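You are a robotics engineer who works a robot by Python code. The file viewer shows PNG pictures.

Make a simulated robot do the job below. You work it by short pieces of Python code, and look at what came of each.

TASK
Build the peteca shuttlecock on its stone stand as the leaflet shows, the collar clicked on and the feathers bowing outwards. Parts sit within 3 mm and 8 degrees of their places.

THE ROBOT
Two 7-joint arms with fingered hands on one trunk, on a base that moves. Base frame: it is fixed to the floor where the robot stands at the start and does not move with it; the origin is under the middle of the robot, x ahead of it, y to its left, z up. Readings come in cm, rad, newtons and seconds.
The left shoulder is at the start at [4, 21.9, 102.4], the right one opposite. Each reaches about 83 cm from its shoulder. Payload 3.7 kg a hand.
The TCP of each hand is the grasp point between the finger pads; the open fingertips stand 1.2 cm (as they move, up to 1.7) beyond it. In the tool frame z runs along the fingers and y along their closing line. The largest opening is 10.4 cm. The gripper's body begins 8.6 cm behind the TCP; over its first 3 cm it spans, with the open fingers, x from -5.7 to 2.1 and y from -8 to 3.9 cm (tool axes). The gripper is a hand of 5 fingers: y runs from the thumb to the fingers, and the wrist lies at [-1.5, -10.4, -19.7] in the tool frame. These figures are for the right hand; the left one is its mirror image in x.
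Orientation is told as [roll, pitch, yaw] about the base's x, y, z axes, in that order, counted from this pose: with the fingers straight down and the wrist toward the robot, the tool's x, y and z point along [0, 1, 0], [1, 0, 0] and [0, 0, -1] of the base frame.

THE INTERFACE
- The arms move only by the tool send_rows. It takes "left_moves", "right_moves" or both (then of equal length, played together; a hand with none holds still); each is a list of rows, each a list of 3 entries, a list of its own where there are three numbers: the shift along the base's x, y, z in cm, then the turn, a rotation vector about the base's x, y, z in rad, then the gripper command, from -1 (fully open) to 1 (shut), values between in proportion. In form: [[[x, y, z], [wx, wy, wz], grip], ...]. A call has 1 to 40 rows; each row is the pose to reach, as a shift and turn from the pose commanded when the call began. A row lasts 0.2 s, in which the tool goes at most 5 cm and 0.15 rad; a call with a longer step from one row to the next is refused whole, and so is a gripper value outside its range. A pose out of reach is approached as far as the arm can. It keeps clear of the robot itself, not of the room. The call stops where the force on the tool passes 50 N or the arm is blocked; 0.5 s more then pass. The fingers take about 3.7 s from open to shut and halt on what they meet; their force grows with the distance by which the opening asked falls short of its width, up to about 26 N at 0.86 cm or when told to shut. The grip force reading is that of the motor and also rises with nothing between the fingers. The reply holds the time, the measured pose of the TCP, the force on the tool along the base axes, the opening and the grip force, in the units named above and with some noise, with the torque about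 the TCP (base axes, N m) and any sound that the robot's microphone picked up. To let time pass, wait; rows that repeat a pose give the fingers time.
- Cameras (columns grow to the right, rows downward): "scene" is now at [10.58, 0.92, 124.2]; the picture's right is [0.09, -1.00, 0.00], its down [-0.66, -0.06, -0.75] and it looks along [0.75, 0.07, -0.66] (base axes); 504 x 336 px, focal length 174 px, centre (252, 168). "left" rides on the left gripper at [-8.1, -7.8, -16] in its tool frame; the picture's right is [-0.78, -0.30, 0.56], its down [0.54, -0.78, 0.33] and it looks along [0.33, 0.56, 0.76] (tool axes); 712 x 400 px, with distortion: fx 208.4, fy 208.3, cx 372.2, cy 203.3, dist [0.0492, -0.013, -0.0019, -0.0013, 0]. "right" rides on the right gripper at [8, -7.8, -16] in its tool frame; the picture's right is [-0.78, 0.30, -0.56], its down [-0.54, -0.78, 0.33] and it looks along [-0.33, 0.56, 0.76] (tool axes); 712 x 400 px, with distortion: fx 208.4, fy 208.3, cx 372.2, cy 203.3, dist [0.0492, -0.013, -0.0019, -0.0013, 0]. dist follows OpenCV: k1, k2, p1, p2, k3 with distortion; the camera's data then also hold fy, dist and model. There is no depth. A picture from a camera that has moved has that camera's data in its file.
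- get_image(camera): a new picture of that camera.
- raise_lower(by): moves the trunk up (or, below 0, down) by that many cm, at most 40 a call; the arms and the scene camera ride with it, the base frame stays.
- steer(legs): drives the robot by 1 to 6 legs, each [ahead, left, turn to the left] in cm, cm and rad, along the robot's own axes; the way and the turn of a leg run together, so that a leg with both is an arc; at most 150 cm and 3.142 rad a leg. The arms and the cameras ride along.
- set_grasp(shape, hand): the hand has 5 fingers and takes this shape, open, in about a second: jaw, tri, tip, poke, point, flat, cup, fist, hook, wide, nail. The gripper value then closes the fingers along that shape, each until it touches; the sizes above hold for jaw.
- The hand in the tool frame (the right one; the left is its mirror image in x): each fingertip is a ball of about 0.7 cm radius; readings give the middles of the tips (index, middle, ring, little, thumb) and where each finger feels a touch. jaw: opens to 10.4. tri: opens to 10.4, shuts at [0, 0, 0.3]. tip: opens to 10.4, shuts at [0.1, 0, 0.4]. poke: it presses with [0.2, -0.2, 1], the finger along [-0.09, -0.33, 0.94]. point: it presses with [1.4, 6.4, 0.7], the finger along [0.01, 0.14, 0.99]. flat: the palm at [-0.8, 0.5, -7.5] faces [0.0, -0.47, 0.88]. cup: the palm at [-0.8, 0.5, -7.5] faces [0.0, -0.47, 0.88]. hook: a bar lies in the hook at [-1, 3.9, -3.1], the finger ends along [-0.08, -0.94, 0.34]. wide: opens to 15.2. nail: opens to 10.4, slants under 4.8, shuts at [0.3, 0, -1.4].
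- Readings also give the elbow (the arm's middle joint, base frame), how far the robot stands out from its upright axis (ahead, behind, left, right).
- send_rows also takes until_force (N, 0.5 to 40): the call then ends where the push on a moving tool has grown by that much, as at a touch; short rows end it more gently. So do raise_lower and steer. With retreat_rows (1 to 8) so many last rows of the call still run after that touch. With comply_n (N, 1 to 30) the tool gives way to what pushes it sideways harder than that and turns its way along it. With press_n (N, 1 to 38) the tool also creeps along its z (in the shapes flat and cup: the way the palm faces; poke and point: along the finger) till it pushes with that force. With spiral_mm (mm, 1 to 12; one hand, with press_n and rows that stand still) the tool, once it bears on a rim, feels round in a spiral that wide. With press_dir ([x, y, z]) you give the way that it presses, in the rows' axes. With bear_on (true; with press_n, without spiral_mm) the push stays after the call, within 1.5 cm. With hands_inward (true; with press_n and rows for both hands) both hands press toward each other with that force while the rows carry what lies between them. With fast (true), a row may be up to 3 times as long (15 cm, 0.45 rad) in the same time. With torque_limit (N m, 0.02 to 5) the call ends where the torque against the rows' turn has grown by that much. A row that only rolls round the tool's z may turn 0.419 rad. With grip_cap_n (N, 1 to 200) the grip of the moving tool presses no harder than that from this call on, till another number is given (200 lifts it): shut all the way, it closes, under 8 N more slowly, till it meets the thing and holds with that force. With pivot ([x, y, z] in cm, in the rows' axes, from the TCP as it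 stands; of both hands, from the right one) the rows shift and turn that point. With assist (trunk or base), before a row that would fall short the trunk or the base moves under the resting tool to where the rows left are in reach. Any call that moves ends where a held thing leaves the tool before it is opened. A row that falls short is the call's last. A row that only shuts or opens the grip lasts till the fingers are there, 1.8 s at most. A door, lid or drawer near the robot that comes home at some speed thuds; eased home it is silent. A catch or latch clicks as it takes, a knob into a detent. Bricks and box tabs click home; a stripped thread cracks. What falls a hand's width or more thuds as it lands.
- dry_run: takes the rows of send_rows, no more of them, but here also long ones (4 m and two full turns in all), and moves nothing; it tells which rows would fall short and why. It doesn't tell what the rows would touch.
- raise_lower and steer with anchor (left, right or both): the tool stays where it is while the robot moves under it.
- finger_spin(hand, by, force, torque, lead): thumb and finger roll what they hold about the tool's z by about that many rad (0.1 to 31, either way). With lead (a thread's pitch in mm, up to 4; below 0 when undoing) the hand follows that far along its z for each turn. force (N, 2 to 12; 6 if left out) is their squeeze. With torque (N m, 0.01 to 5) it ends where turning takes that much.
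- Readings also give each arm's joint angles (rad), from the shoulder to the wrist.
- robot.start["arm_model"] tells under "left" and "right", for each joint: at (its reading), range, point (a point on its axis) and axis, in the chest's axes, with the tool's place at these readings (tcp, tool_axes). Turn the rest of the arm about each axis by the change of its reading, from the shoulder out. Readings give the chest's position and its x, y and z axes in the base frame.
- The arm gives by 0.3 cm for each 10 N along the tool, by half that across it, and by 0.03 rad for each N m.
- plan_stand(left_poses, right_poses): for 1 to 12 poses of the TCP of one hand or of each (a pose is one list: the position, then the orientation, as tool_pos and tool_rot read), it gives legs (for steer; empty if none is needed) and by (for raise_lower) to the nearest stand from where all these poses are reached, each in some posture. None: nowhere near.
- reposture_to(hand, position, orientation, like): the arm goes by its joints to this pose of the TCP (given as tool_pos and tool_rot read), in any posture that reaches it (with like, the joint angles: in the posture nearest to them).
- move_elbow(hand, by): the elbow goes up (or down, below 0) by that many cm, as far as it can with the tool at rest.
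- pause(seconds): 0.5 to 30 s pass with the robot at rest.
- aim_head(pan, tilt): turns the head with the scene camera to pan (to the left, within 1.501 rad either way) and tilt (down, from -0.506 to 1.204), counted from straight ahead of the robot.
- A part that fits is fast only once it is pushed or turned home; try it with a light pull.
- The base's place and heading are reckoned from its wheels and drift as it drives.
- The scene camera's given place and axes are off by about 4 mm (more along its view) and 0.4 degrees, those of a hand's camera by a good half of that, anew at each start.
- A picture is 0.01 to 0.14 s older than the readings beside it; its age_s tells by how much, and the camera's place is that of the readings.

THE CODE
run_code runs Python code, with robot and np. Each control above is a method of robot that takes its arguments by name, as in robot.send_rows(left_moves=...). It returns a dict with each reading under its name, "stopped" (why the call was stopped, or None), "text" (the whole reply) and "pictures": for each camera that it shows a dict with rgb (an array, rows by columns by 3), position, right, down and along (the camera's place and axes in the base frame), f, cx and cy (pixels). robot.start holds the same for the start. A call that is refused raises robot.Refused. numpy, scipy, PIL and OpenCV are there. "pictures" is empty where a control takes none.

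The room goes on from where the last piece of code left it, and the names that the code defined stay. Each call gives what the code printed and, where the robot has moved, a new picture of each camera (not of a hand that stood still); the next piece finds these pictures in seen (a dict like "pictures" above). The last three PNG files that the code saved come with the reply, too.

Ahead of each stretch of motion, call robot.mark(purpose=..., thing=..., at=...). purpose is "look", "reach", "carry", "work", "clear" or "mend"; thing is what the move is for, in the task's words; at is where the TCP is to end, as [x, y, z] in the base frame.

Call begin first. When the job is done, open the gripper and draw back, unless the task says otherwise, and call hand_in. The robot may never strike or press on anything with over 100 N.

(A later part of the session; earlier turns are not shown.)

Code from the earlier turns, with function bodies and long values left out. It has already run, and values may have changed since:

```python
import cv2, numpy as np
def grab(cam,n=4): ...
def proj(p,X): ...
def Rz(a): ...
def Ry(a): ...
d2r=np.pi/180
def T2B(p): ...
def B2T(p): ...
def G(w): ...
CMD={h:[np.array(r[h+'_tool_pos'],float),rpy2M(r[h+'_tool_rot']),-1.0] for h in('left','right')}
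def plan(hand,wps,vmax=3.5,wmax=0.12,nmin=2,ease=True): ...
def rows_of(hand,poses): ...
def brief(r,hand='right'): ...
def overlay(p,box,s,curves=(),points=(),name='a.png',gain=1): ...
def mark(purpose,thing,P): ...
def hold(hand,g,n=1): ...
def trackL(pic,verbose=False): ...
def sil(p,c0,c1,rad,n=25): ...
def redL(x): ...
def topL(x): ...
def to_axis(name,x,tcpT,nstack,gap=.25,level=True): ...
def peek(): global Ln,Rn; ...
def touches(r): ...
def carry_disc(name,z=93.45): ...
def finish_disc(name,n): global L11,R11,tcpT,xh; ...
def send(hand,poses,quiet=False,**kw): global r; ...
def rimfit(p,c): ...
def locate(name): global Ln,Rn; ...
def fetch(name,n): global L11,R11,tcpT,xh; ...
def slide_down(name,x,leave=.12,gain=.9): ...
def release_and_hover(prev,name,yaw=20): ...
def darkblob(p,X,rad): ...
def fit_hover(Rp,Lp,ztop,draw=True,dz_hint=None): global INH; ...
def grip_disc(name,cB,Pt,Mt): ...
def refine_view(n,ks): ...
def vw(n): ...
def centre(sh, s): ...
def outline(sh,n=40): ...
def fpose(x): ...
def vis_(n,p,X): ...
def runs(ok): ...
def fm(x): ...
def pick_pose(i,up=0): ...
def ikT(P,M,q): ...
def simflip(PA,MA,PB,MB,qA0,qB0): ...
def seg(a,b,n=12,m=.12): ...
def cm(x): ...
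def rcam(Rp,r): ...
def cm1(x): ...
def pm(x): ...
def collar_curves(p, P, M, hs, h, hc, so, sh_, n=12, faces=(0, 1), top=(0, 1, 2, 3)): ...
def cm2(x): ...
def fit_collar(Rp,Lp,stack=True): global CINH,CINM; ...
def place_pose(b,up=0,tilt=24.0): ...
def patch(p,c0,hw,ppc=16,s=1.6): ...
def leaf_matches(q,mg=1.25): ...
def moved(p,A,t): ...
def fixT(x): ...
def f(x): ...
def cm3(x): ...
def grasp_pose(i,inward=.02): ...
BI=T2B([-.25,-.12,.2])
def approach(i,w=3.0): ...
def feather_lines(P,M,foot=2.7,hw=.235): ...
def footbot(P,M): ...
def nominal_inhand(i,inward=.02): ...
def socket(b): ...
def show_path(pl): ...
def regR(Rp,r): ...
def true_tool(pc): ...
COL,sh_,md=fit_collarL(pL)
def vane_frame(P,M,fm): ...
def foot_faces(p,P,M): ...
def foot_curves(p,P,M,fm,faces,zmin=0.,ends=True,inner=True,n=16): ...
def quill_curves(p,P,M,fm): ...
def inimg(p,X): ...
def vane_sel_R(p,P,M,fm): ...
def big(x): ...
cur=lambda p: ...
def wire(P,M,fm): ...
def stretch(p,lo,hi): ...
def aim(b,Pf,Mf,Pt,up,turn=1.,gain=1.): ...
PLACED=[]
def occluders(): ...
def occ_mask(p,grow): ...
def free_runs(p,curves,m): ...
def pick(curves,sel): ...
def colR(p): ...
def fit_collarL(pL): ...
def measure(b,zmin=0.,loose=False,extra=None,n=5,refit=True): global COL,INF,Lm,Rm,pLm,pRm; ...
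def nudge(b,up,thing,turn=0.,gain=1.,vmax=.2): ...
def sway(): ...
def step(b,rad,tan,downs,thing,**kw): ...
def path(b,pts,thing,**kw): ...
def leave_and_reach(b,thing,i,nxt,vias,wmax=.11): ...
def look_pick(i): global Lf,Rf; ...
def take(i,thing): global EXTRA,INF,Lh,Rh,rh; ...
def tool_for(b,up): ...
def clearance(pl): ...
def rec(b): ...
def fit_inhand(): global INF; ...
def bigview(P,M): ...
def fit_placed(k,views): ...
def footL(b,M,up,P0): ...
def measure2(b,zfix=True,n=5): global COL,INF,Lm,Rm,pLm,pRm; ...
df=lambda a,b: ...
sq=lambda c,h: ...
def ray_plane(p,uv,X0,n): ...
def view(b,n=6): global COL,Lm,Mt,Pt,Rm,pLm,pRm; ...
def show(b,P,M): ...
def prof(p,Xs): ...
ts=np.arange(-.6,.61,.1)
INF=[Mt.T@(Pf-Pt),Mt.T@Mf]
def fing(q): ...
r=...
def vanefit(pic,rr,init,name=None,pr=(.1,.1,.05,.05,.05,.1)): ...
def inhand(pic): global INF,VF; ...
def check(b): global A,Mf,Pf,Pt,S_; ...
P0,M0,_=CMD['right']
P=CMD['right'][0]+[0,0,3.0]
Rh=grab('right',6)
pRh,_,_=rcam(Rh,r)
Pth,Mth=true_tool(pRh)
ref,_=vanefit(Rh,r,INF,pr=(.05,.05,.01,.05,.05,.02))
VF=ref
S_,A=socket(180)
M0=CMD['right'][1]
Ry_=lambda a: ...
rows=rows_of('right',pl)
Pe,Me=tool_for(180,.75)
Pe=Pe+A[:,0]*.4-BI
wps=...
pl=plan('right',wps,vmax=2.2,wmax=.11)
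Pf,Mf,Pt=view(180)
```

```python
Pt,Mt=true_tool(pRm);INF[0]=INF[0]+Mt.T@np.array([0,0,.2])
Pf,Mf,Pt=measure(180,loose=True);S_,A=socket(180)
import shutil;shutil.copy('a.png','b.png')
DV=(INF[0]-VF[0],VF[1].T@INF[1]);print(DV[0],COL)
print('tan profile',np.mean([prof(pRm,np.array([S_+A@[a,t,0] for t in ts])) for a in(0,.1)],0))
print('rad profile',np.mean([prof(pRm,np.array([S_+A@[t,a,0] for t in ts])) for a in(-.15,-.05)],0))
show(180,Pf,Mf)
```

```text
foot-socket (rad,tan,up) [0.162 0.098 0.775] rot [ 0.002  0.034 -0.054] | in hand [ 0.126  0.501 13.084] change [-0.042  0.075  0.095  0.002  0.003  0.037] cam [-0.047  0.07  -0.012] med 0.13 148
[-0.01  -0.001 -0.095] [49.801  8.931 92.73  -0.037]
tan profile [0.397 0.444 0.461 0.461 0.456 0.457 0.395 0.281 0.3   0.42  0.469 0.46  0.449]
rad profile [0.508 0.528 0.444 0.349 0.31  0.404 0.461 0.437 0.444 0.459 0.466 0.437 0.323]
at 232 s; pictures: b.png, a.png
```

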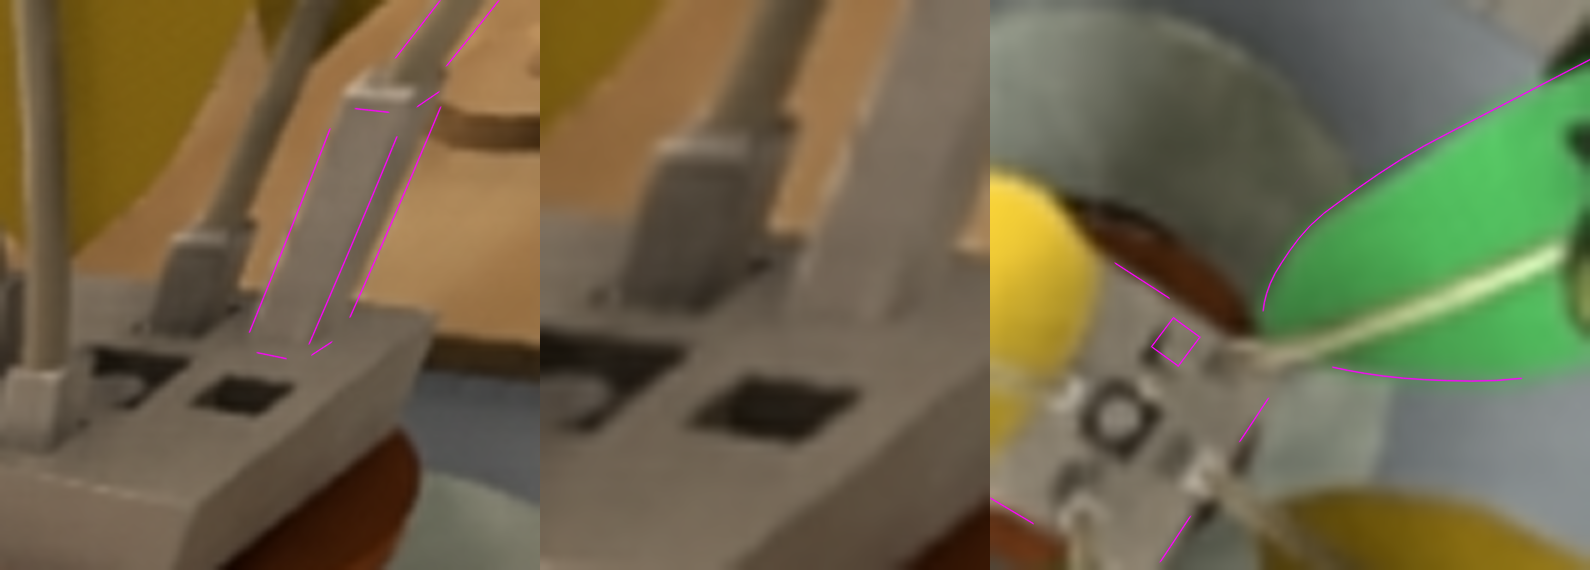

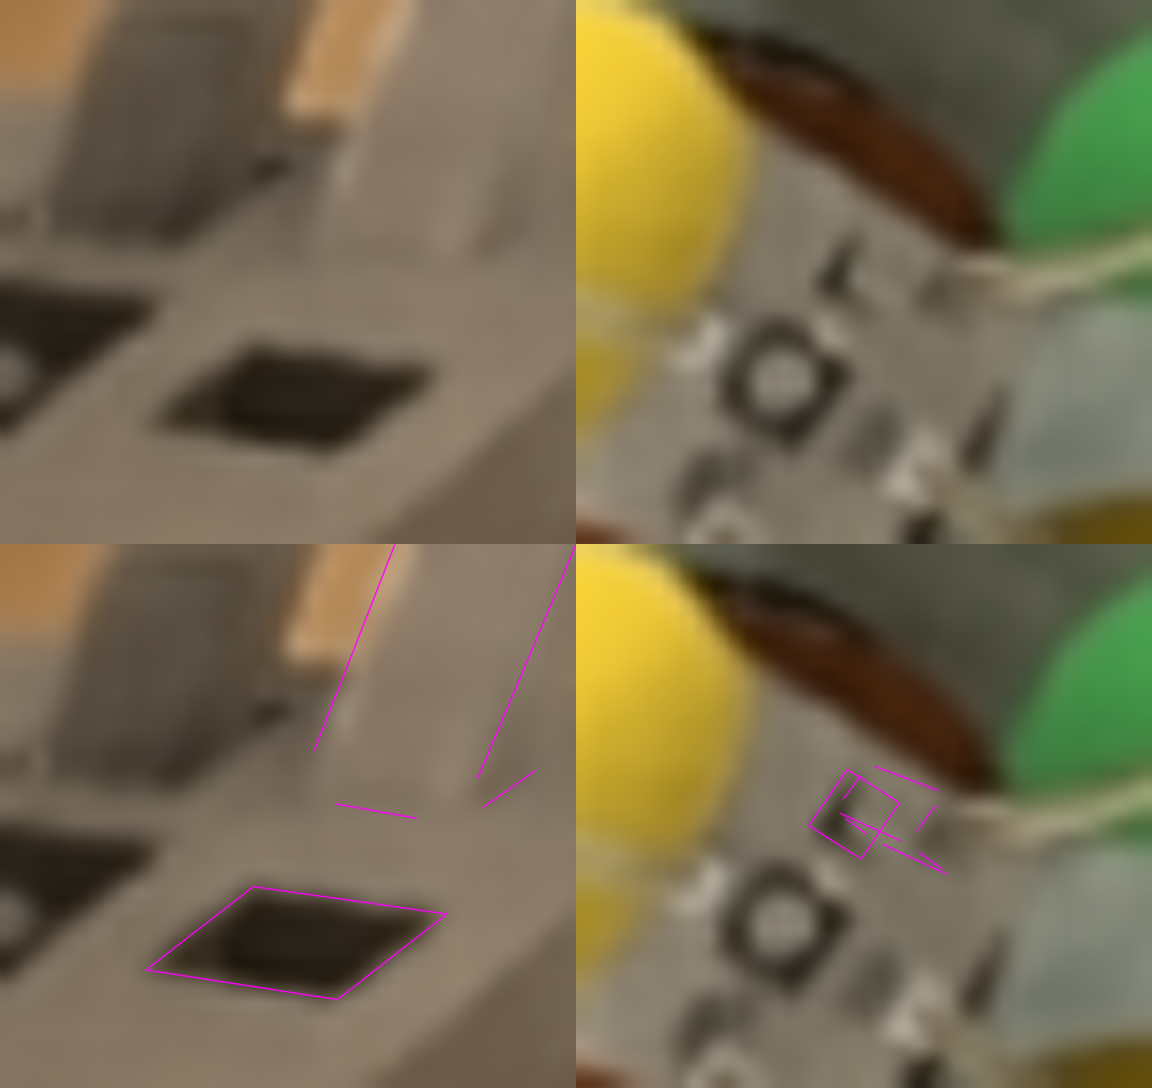

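```python
nudge(180,.22,"green feather",turn=.6,gain=1.,vmax=.15);brief(r,'right');check(180)
```

```text
command (rad,tan,up) [-0.417  0.023 -0.488]
stopped None | T [ 45.54   9.15 105.73] err [-0.39 -0.1   0.1 ] [-0.003 -0.004 -0.009] F [-0.3 -0.1  0.3] w 0.0 gf 9.7 q [2.407, 0.372, -2.25, 1.854, -0.463, 1.22, 1.398]
    right_fingertips: [[0.91, 0.67, 0.35], [-0.7, 0.37, 0.39], [-2.47, -0.38, -6.55], [-3.65, -0.57, -7.01], [-0.01, -0.71, 0.32]]
    right_touch: [[0.89, 0.11, 0.37], [-0.76, -0.03, 0.41], -, -, [0.0, -0.15, 0.32]]
    right joints allow a turn about the tool's z of: [1.222, -3.491]
    chest position: [11.81, -0.05, 116.54]
foot in tool [ 0.108  0.531 13.178] rot vs nominal [0.106 0.009 0.034] shift [-0.     0.002 -0.   ] sd [0.031 0.027 0.01  0.004 0.005 0.012] 0.12 49
foot in tool [ 0.11   0.532 13.178] rot vs nominal [0.106 0.009 0.034] shift [ 0.002 -0.002 -0.   ] sd [0.03  0.025 0.01  0.004 0.005 0.012] 0.13 49
by the hand [-0.05  -0.123  0.179] rot [-0.005  0.012 -0.02 ] cam [-0.048  0.073  0.034]
0.129 [-0.13  -0.004] 0.19 60
0.129 [-0.129 -0.008] 0.14 61
0.129 [ 0.114 -0.198] 0.14 32
0.229 [-0.089 -0.109] 0.23 58
0.229 [-0.086 -0.121] 0.18 60
0.229 [ 0.158 -0.314] 0.13 30
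tan profile [0.482 0.488 0.479 0.46  0.445 0.423 0.333 0.202 0.227 0.385 0.468 0.468 0.461]
rad profile [0.473 0.455 0.437 0.436 0.425 0.387 0.373 0.373 0.339 0.315 0.315 0.305 0.251]
at 233 s; pictures: scene, right, a.png
```

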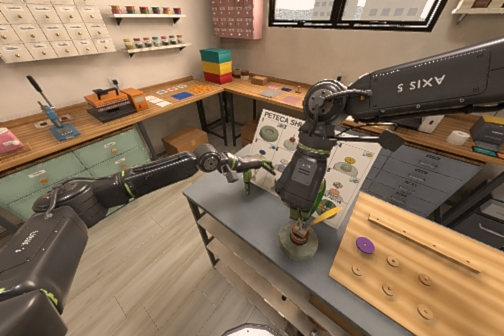

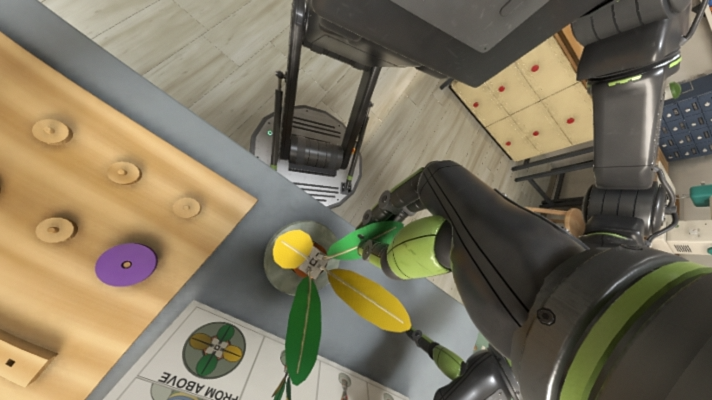

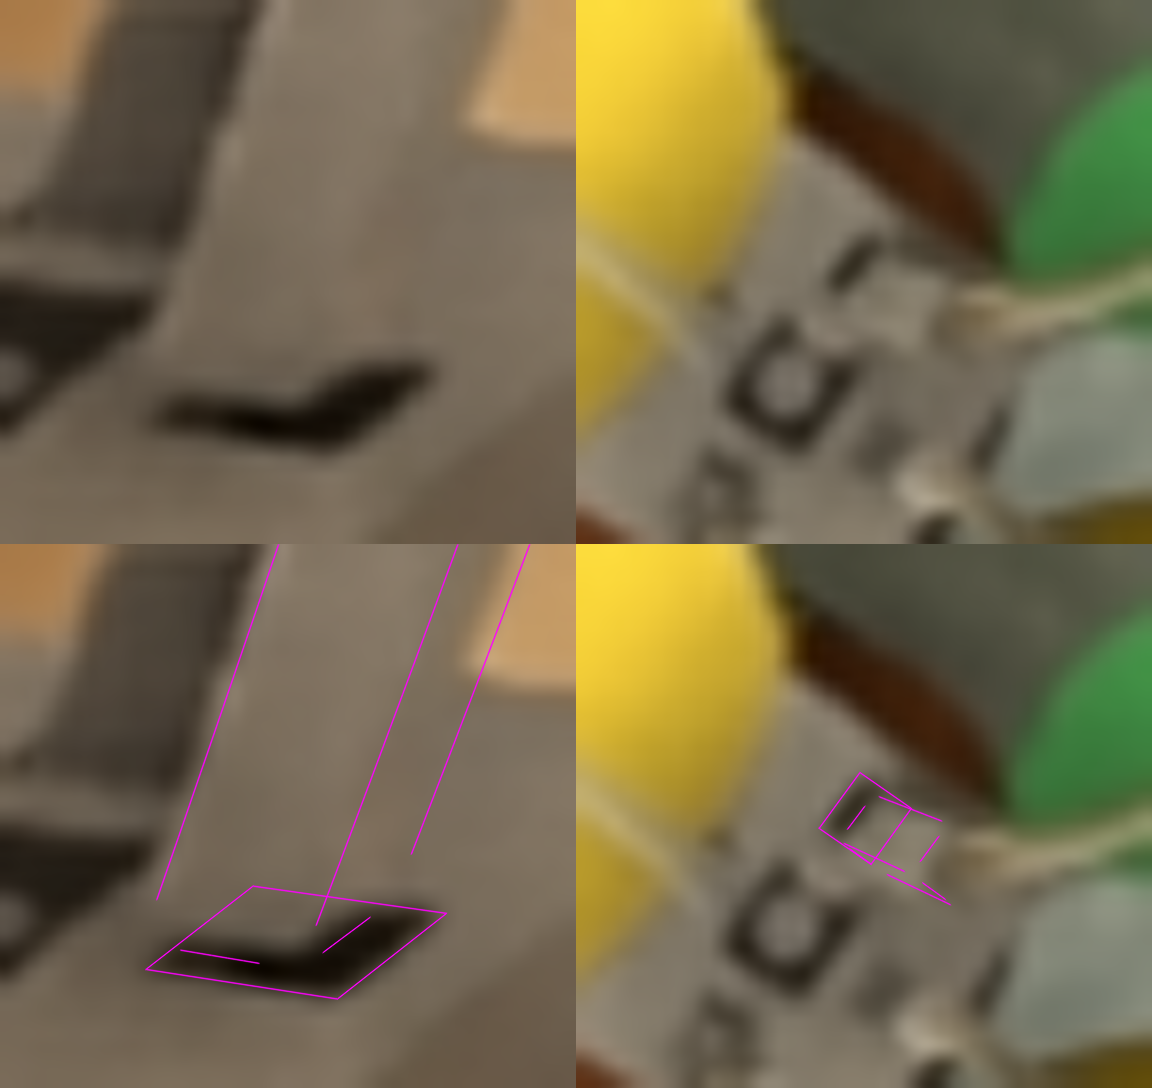

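```python
Pf=S_+A@[-.09,-.1,.22];INF[0]=Mt.T@(Pf-Pt);DV=(INF[0]-VF[0],VF[1].T@INF[1])
path(180,[(.05,.055,-.03),(.085,.095,-.08),(.085,.095,-.13)],"green feather");check(180)
```

```text
stopped None | T [ 45.55   8.85 105.52] err [-0.3  -0.3   0.02] [-0.002 -0.006 -0.009] F [0.6 0.4 0.3] w 0.0 gf 10.1 q [2.407, 0.375, -2.251, 1.862, -0.466, 1.213, 1.401]
    right_fingertips: [[0.91, 0.67, 0.35], [-0.7, 0.37, 0.39], [-2.47, -0.38, -6.55], [-3.65, -0.57, -7.01], [0.14, -0.68, 0.3]]
    right_touch: [[0.88, 0.14, 0.39], [-0.79, -0.17, 0.44], -, -, [-0.05, -0.18, 0.38]]
    right joints allow a turn about the tool's z of: [1.222, -3.491]
    chest position: [11.81, -0.05, 116.55]
foot in tool [ 0.114  0.534 13.178] rot vs nominal [0.106 0.009 0.031] shift [ 0.006 -0.001  0.   ] sd [0.032 0.027 0.01  0.004 0.005 0.013] 0.13 49
foot in tool [ 0.108  0.532 13.178] rot vs nominal [0.106 0.008 0.03 ] shift [ 0.005 -0.004  0.   ] sd [0.033 0.027 0.01  0.004 0.005 0.013] 0.13 49
by the hand [0.001 0.049 0.026] rot [-0.005  0.011 -0.018] cam [0.015 0.076 0.024]
-0.024 [-0.067  0.193] 0.25 66
-0.024 [ 0.014 -0.033] 0.2 60
-0.024 [0.084 0.269] 0.14 41
0.076 [-0.025  0.077] 0.25 63
0.076 [ 0.053 -0.142] 0.3 69
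0.076 [0.136 0.123] 0.14 42
tan profile [0.363 0.436 0.479 0.475 0.463 0.457 0.452 0.442 0.418 0.416 0.439 0.452 0.46 ]
rad profile [0.374 0.414 0.418 0.429 0.459 0.46  0.449 0.455 0.46  0.434 0.356 0.27  0.214]
at 234 s; pictures: scene, a.png
```

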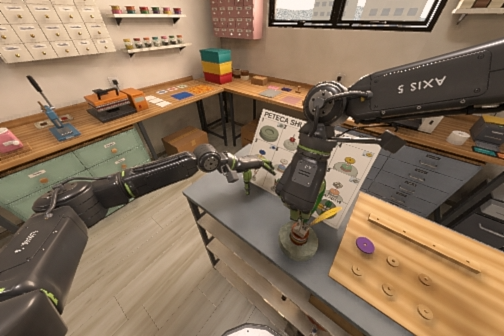

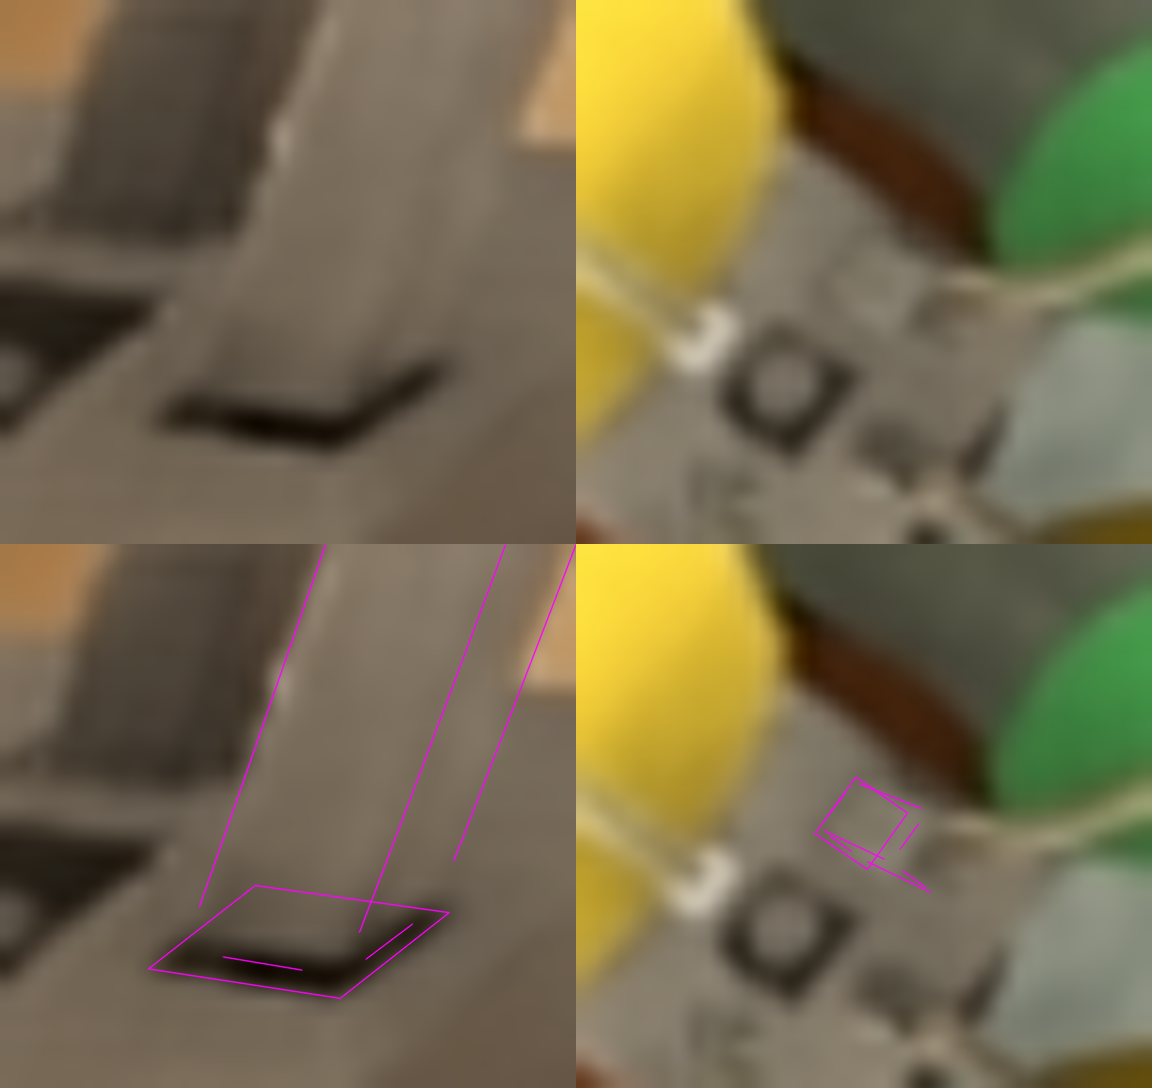

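```python
Pf=S_+A@[-.015,.05,.1];INF[0]=Mt.T@(Pf-Pt);DV=(INF[0]-VF[0],VF[1].T@INF[1])
step(180,.01,-.05,[.02,.08,.16,.25,.33],"green feather",until_force=3);check(180)
```

```text
stopped None | T [ 45.4    9.06 105.18] err [-0.43 -0.13  0.01] [-0.002 -0.006 -0.009] F [0.2 0.2 0.3] w 0.0 gf 10.0 q [2.402, 0.374, -2.253, 1.868, -0.471, 1.204, 1.401]
    right_fingertips: [[0.91, 0.67, 0.35], [-0.7, 0.37, 0.39], [-2.47, -0.38, -6.55], [-3.65, -0.57, -7.01], [0.14, -0.68, 0.3]]
    right_touch: [[0.87, 0.09, 0.41], [-0.74, -0.05, 0.37], -, -, [-0.01, -0.23, 0.29]]
    right joints allow a turn about the tool's z of: [1.047, -3.491]
    chest position: [11.81, -0.05, 116.55]
foot in tool [ 0.081  0.512 13.179] rot vs nominal [0.107 0.006 0.044] shift [ 0.011 -0.004 -0.   ] sd [0.034 0.028 0.01  0.004 0.005 0.017] 0.12 49
foot in tool [ 0.084  0.512 13.178] rot vs nominal [0.107 0.006 0.044] shift [ 0.    -0.002 -0.   ] sd [0.03  0.025 0.01  0.004 0.005 0.013] 0.1 49
by the hand [ 0.033  0.033 -0.2  ] rot [-0.009  0.012 -0.031] cam [-0.045  0.037  0.001]
-0.25 [-0.044  0.204] 0.14 65
-0.25 [-0.045  0.208] 0.15 68
-0.25 [-0.04   0.202] 0.13 66
-0.15 [-0.001  0.094] 0.14 63
-0.15 [-0.002  0.095] 0.13 65
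-0.15 [0.178 0.096] 0.19 32
tan profile [0.4   0.401 0.431 0.457 0.463 0.455 0.437 0.415 0.412 0.441 0.468 0.476 0.484]
rad profile [0.308 0.391 0.385 0.34  0.347 0.414 0.457 0.468 0.475 0.463 0.394 0.295 0.223]
at 236 s; pictures: scene, right, a.png
```

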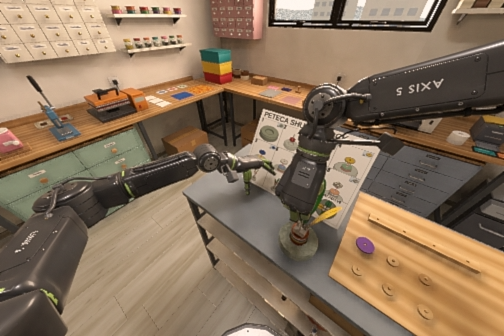

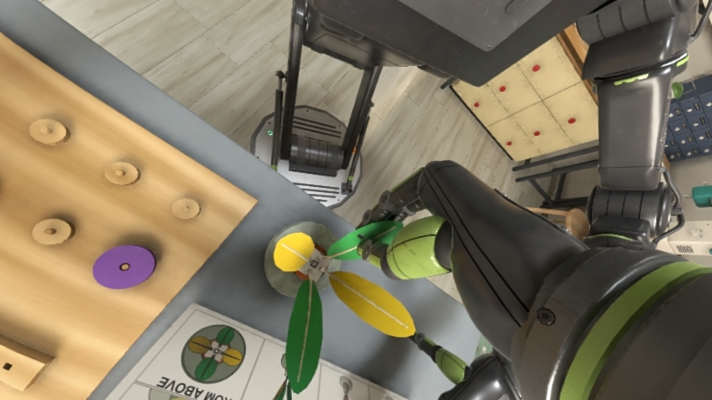

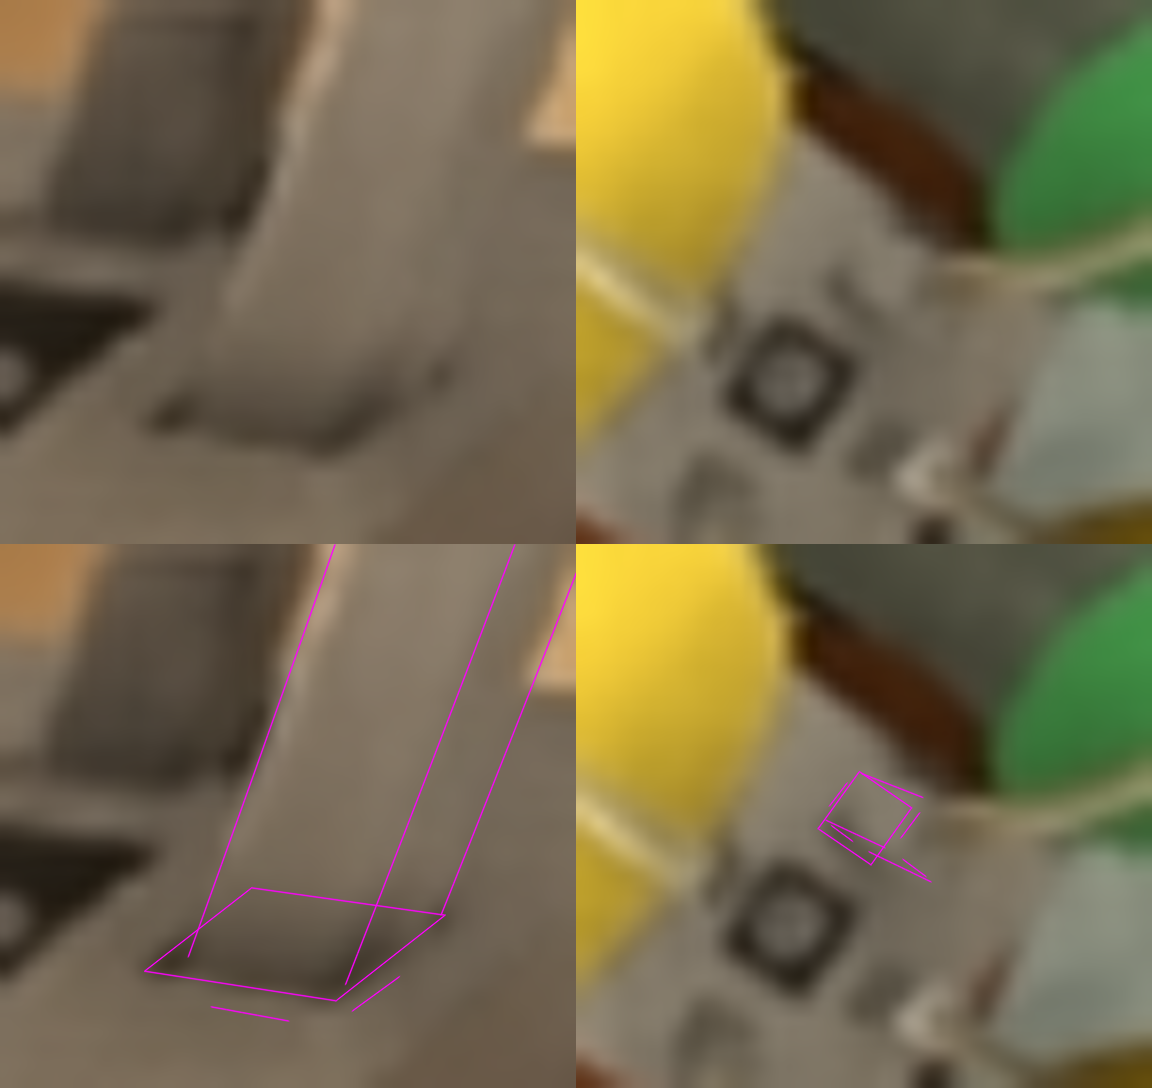

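```python
step(180,0,0,[.08,.18,.3,.45,.62,.8,.98,1.14,1.28,1.39,1.48,1.55,1.6],"green feather",until_force=3.5)
inhand(grab('right',6));Pf,Mf,Pt=view(180);bigview(Pf,Mf)
```

```text
stopped None | T [ 45.47   9.08 103.67] err [-0.37 -0.12  0.1 ] [-0.002 -0.006 -0.009] F [-0.5  0.1  2.9] w 0.0 gf 10.3 q [2.342, 0.394, -2.218, 1.881, -0.536, 1.19, 1.447]
    right_fingertips: [[0.91, 0.67, 0.35], [-0.7, 0.37, 0.39], [-2.47, -0.38, -6.55], [-3.65, -0.57, -7.01], [0.14, -0.68, 0.3]]
    right_touch: [[0.95, 0.16, 0.38], [-0.8, -0.09, 0.42], -, -, [0.01, -0.2, 0.33]]
    right joints allow a turn about the tool's z of: [1.047, -3.491]
    chest position: [11.7, -0.02, 116.45]
foot in tool [ 0.032  0.415 13.182] rot vs nominal [0.115 0.002 0.042] shift [-0.     0.009 -0.   ] sd [0.031 0.025 0.01  0.004 0.005 0.014] 0.12 47
foot in tool [ 0.031  0.416 13.182] rot vs nominal [0.115 0.002 0.042] shift [-0.001  0.003 -0.   ] sd [0.03  0.024 0.01  0.003 0.005 0.013] 0.11 47
collar moved [0.011 0.03  0.    0.   ]
by the hand [-0.055 -0.023 -1.674] rot [-0.013  0.018 -0.027] cam [-0.005  0.048  0.019]
at 240 s; pictures: scene, right, a.png, b.png
```

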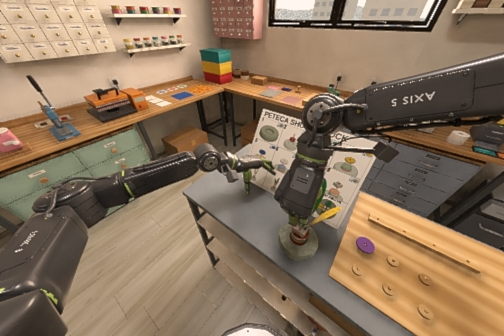

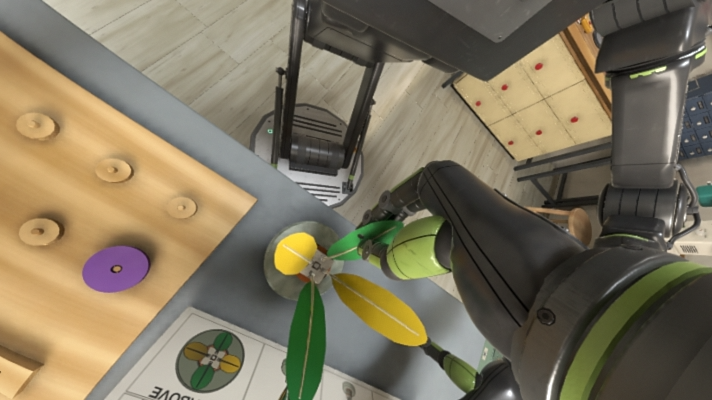

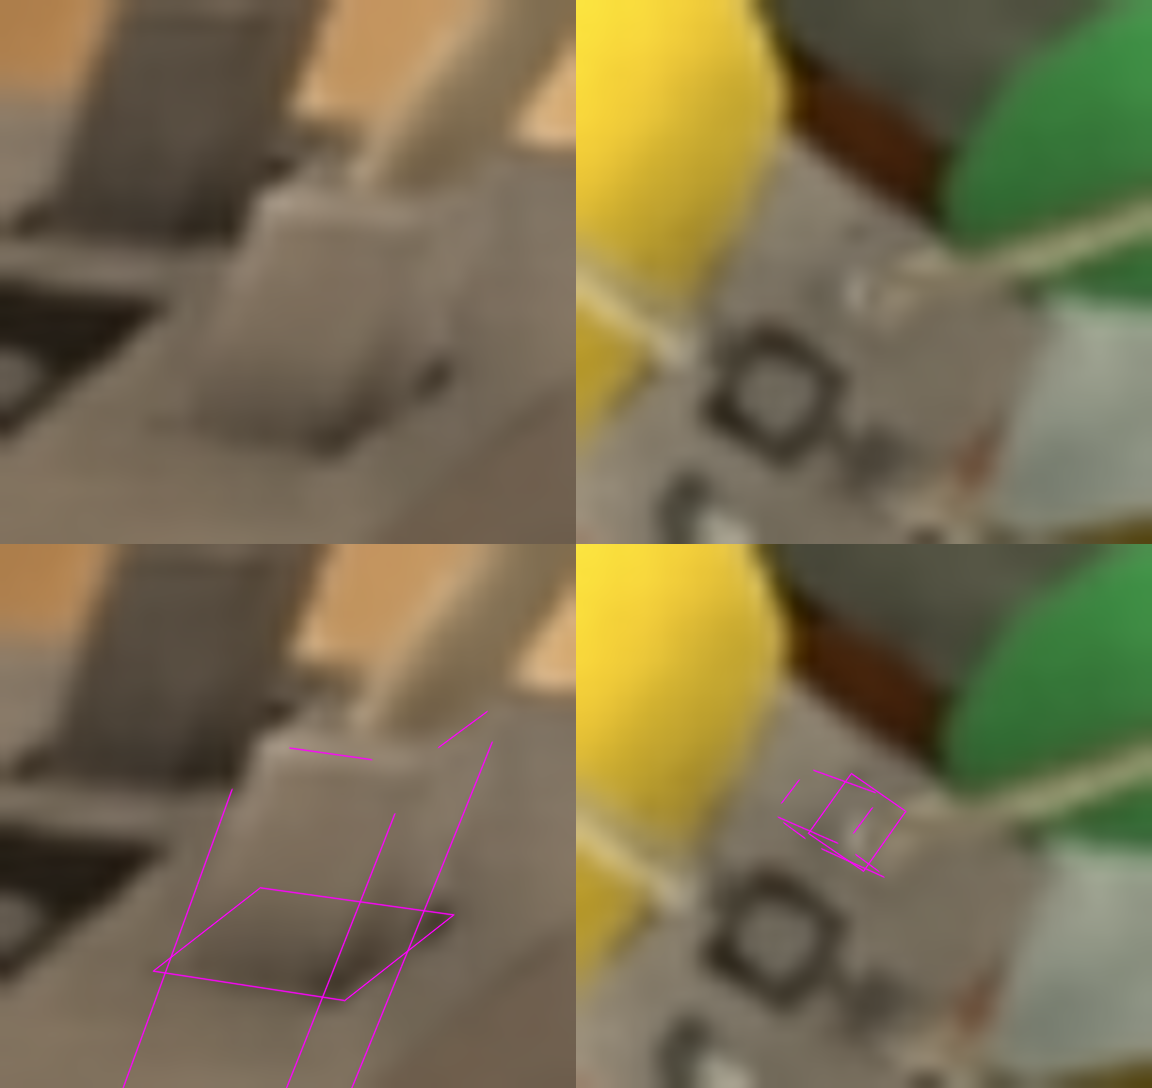

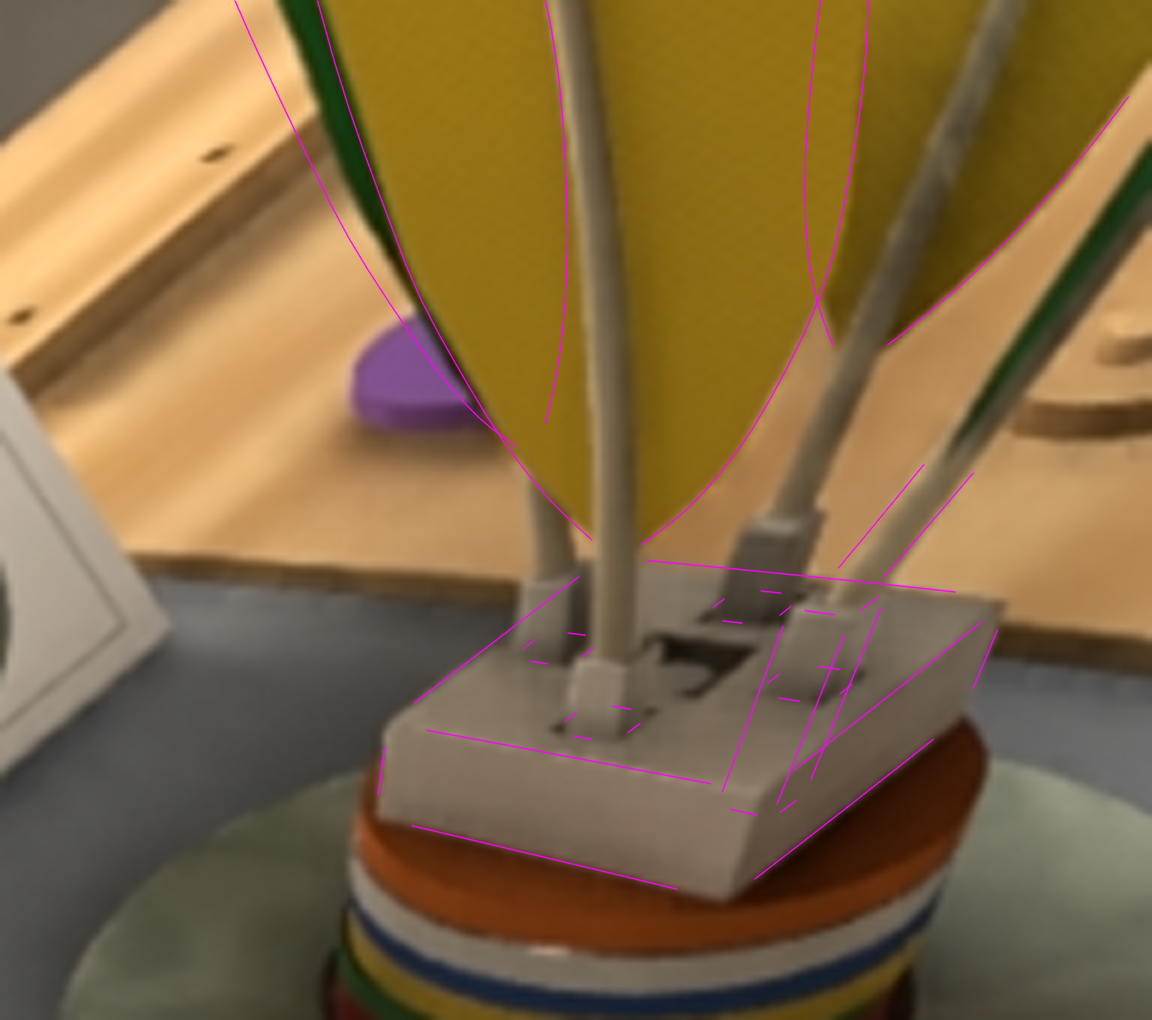

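```python
P0,M0,_=CMD['right'];out=P0+M0@[0,.8,-7.4];end=T2B([41,-13,115]);Mend=Rz(70*d2r)@M0
wps=[(P0+M0@[0,.55,-3.5],None,G(3.4)),(out,None,None),(T2B([41.5,5.5,113]),Rz(8*d2r)@M0,G(4.5)),(end,Mend,-1.)]
CMD['right'][2]=G(3.2);pl=plan('right',wps,vmax=2.0,wmax=.11);print(len(pl));t=robot.dry_run(right_moves=rows_of('right',pl))['text'];print(t);assert 'every row' in t
mark("clear","green feather",end);send('right',hold('right',G(3.2),1))
S_,A=socket(180);PLACED.append((S_+A@[-.05,0,-1.67],A@Ry(.05)))
send('right',pl)
Lm=grab('left',6);Rm=grab('right',4);pLm=trackL(Lm);c,_,md=fit_collarL(pLm);print(c,md)
overlay(pLm,(500,0,712,270),5,name='a.png',gain=1.25)
```

```text
19
every row is in reach
right fingertips at the last pose, as now bent (base frame): [[43.4, -4.4, 114.5], [41.7, -4.2, 114.6], [39.8, -5.2, 121.5], [38.6, -5.1, 121.9], [42.7, -3.2, 115.0]]
stopped None | T [ 45.5    9.09 103.62] err [-0.34 -0.11  0.05] [-0.002 -0.006 -0.009] F [-0.4  0.7  0.4] w 3.04 gf 0.0 q [2.342, 0.394, -2.218, 1.881, -0.536, 1.19, 1.447]
    right_mean force: [-0.09, 0.09, 0.7]
    right_fingertips: [[0.92, 2.36, 0.37], [-0.8, 2.26, 0.42], [-2.48, -0.71, -5.63], [-3.7, -0.76, -6.15], [-0.02, -2.41, 0.34]]
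    right joints allow a turn about the tool's z of: [1.047, -3.491]
    chest position: [11.72, -0.01, 116.45]
stopped None | T [ 40.63 -12.98 114.95] err [-0.37  0.02 -0.05] [ 0.006 -0.009 -0.007] F [ 0.1 -0.1  0. ] w 9.77 gf 0.1 q [2.628, 1.014, -1.773, 2.372, -0.482, 1.984, 0.67]
    right_fingertips: [[0.72, 5.34, 0.37], [-0.88, 5.91, 0.37], [-2.51, -0.72, -5.48], [-3.58, -0.97, -6.27], [0.02, -6.01, 0.1]]
    right joints allow a turn about the tool's z of: [2.793, -0.524]
    chest position: [11.77, -0.17, 116.41]
[49.805  8.972 92.73  -0.038] 0.1299289352963202
at 252 s; pictures: scene, right, a.png
```

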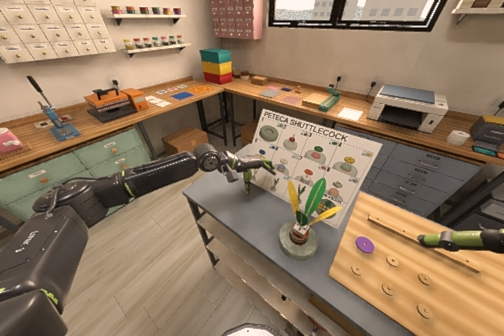

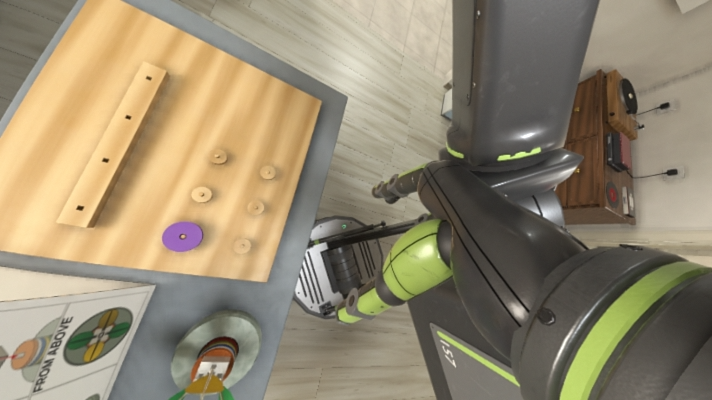

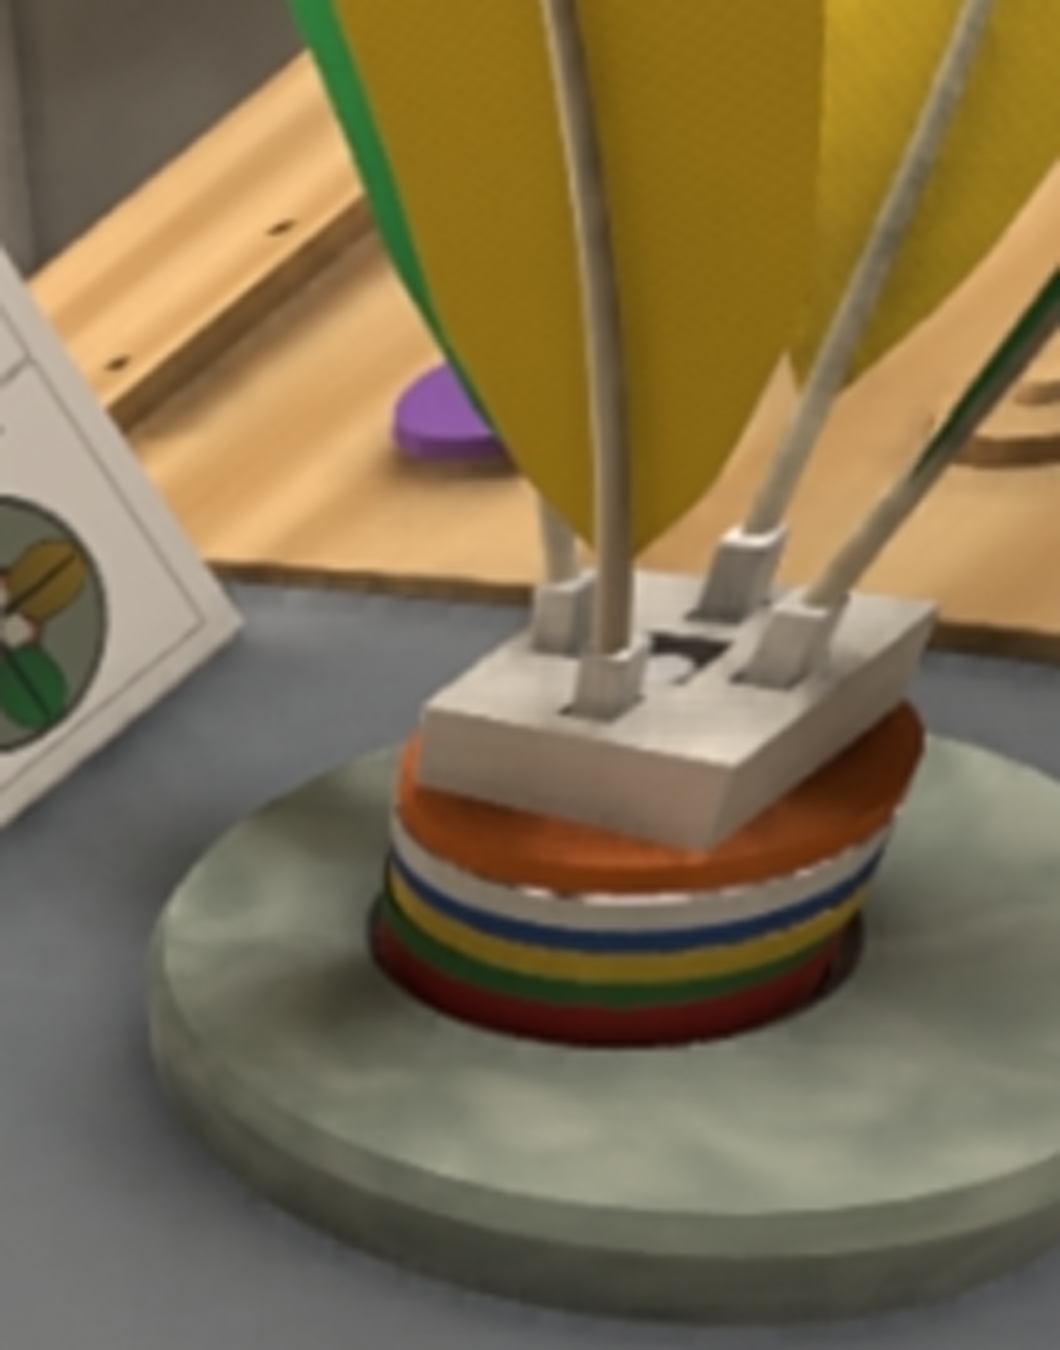

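```python
pL_close=pLm;COL=c
end=T2B([48,32,105]);pl=plan('left',[(end,None,None)],vmax=1.8);t=robot.dry_run(left_moves=rows_of('left',pl))['text'];print(len(pl),t);assert 'every row' in t
mark("clear","peteca shuttlecock",end);send('left',pl)
Le=grab('left',6);Se=grab('scene',6)
u,v=proj(Le,T2B([49.8,9,97]))[0].astype(int);print(u,v)
u2,v2=proj(Se,T2B([49.8,9,97]))[0].astype(int);print(u2,v2)
overlay(Le,(max(0,u-130),max(0,v-130),min(712,u+130),min(400,v+110)),5,name='a.png',gain=1.2);overlay(Se,(u2-55,v2-55,u2+55,v2+55),9,name='b.png');
```

```text
11 every row is in reach
left fingertips at the last pose, as now bent (base frame): [[45.2, 40.6, 106.6], [45.5, 42.3, 106.3], [45.7, 44.0, 106.4], [45.1, 45.9, 107.9], [34.2, 42.1, 103.0]]
stopped None | T [ 47.86  31.91 105.  ] err [-0.14 -0.09  0.  ] [-0.     0.002  0.001] F [-0.6  0.   0.1] w 10.36 gf 0.0 q [1.405, 0.937, -1.232, 1.89, 1.644, -0.827, 0.065]
    right_fingertips: [[0.8, 5.71, 0.41], [-0.88, 5.91, 0.37], [-2.51, -0.72, -5.48], [-3.58, -0.97, -6.27], [0.02, -6.01, 0.1]]
    left joints allow a turn about the tool's z of: [2.967, -3.491]
    chest position: [11.69, -0.25, 116.39]
545 150
304 216
at 265 s; pictures: scene, left, a.png, b.png
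```

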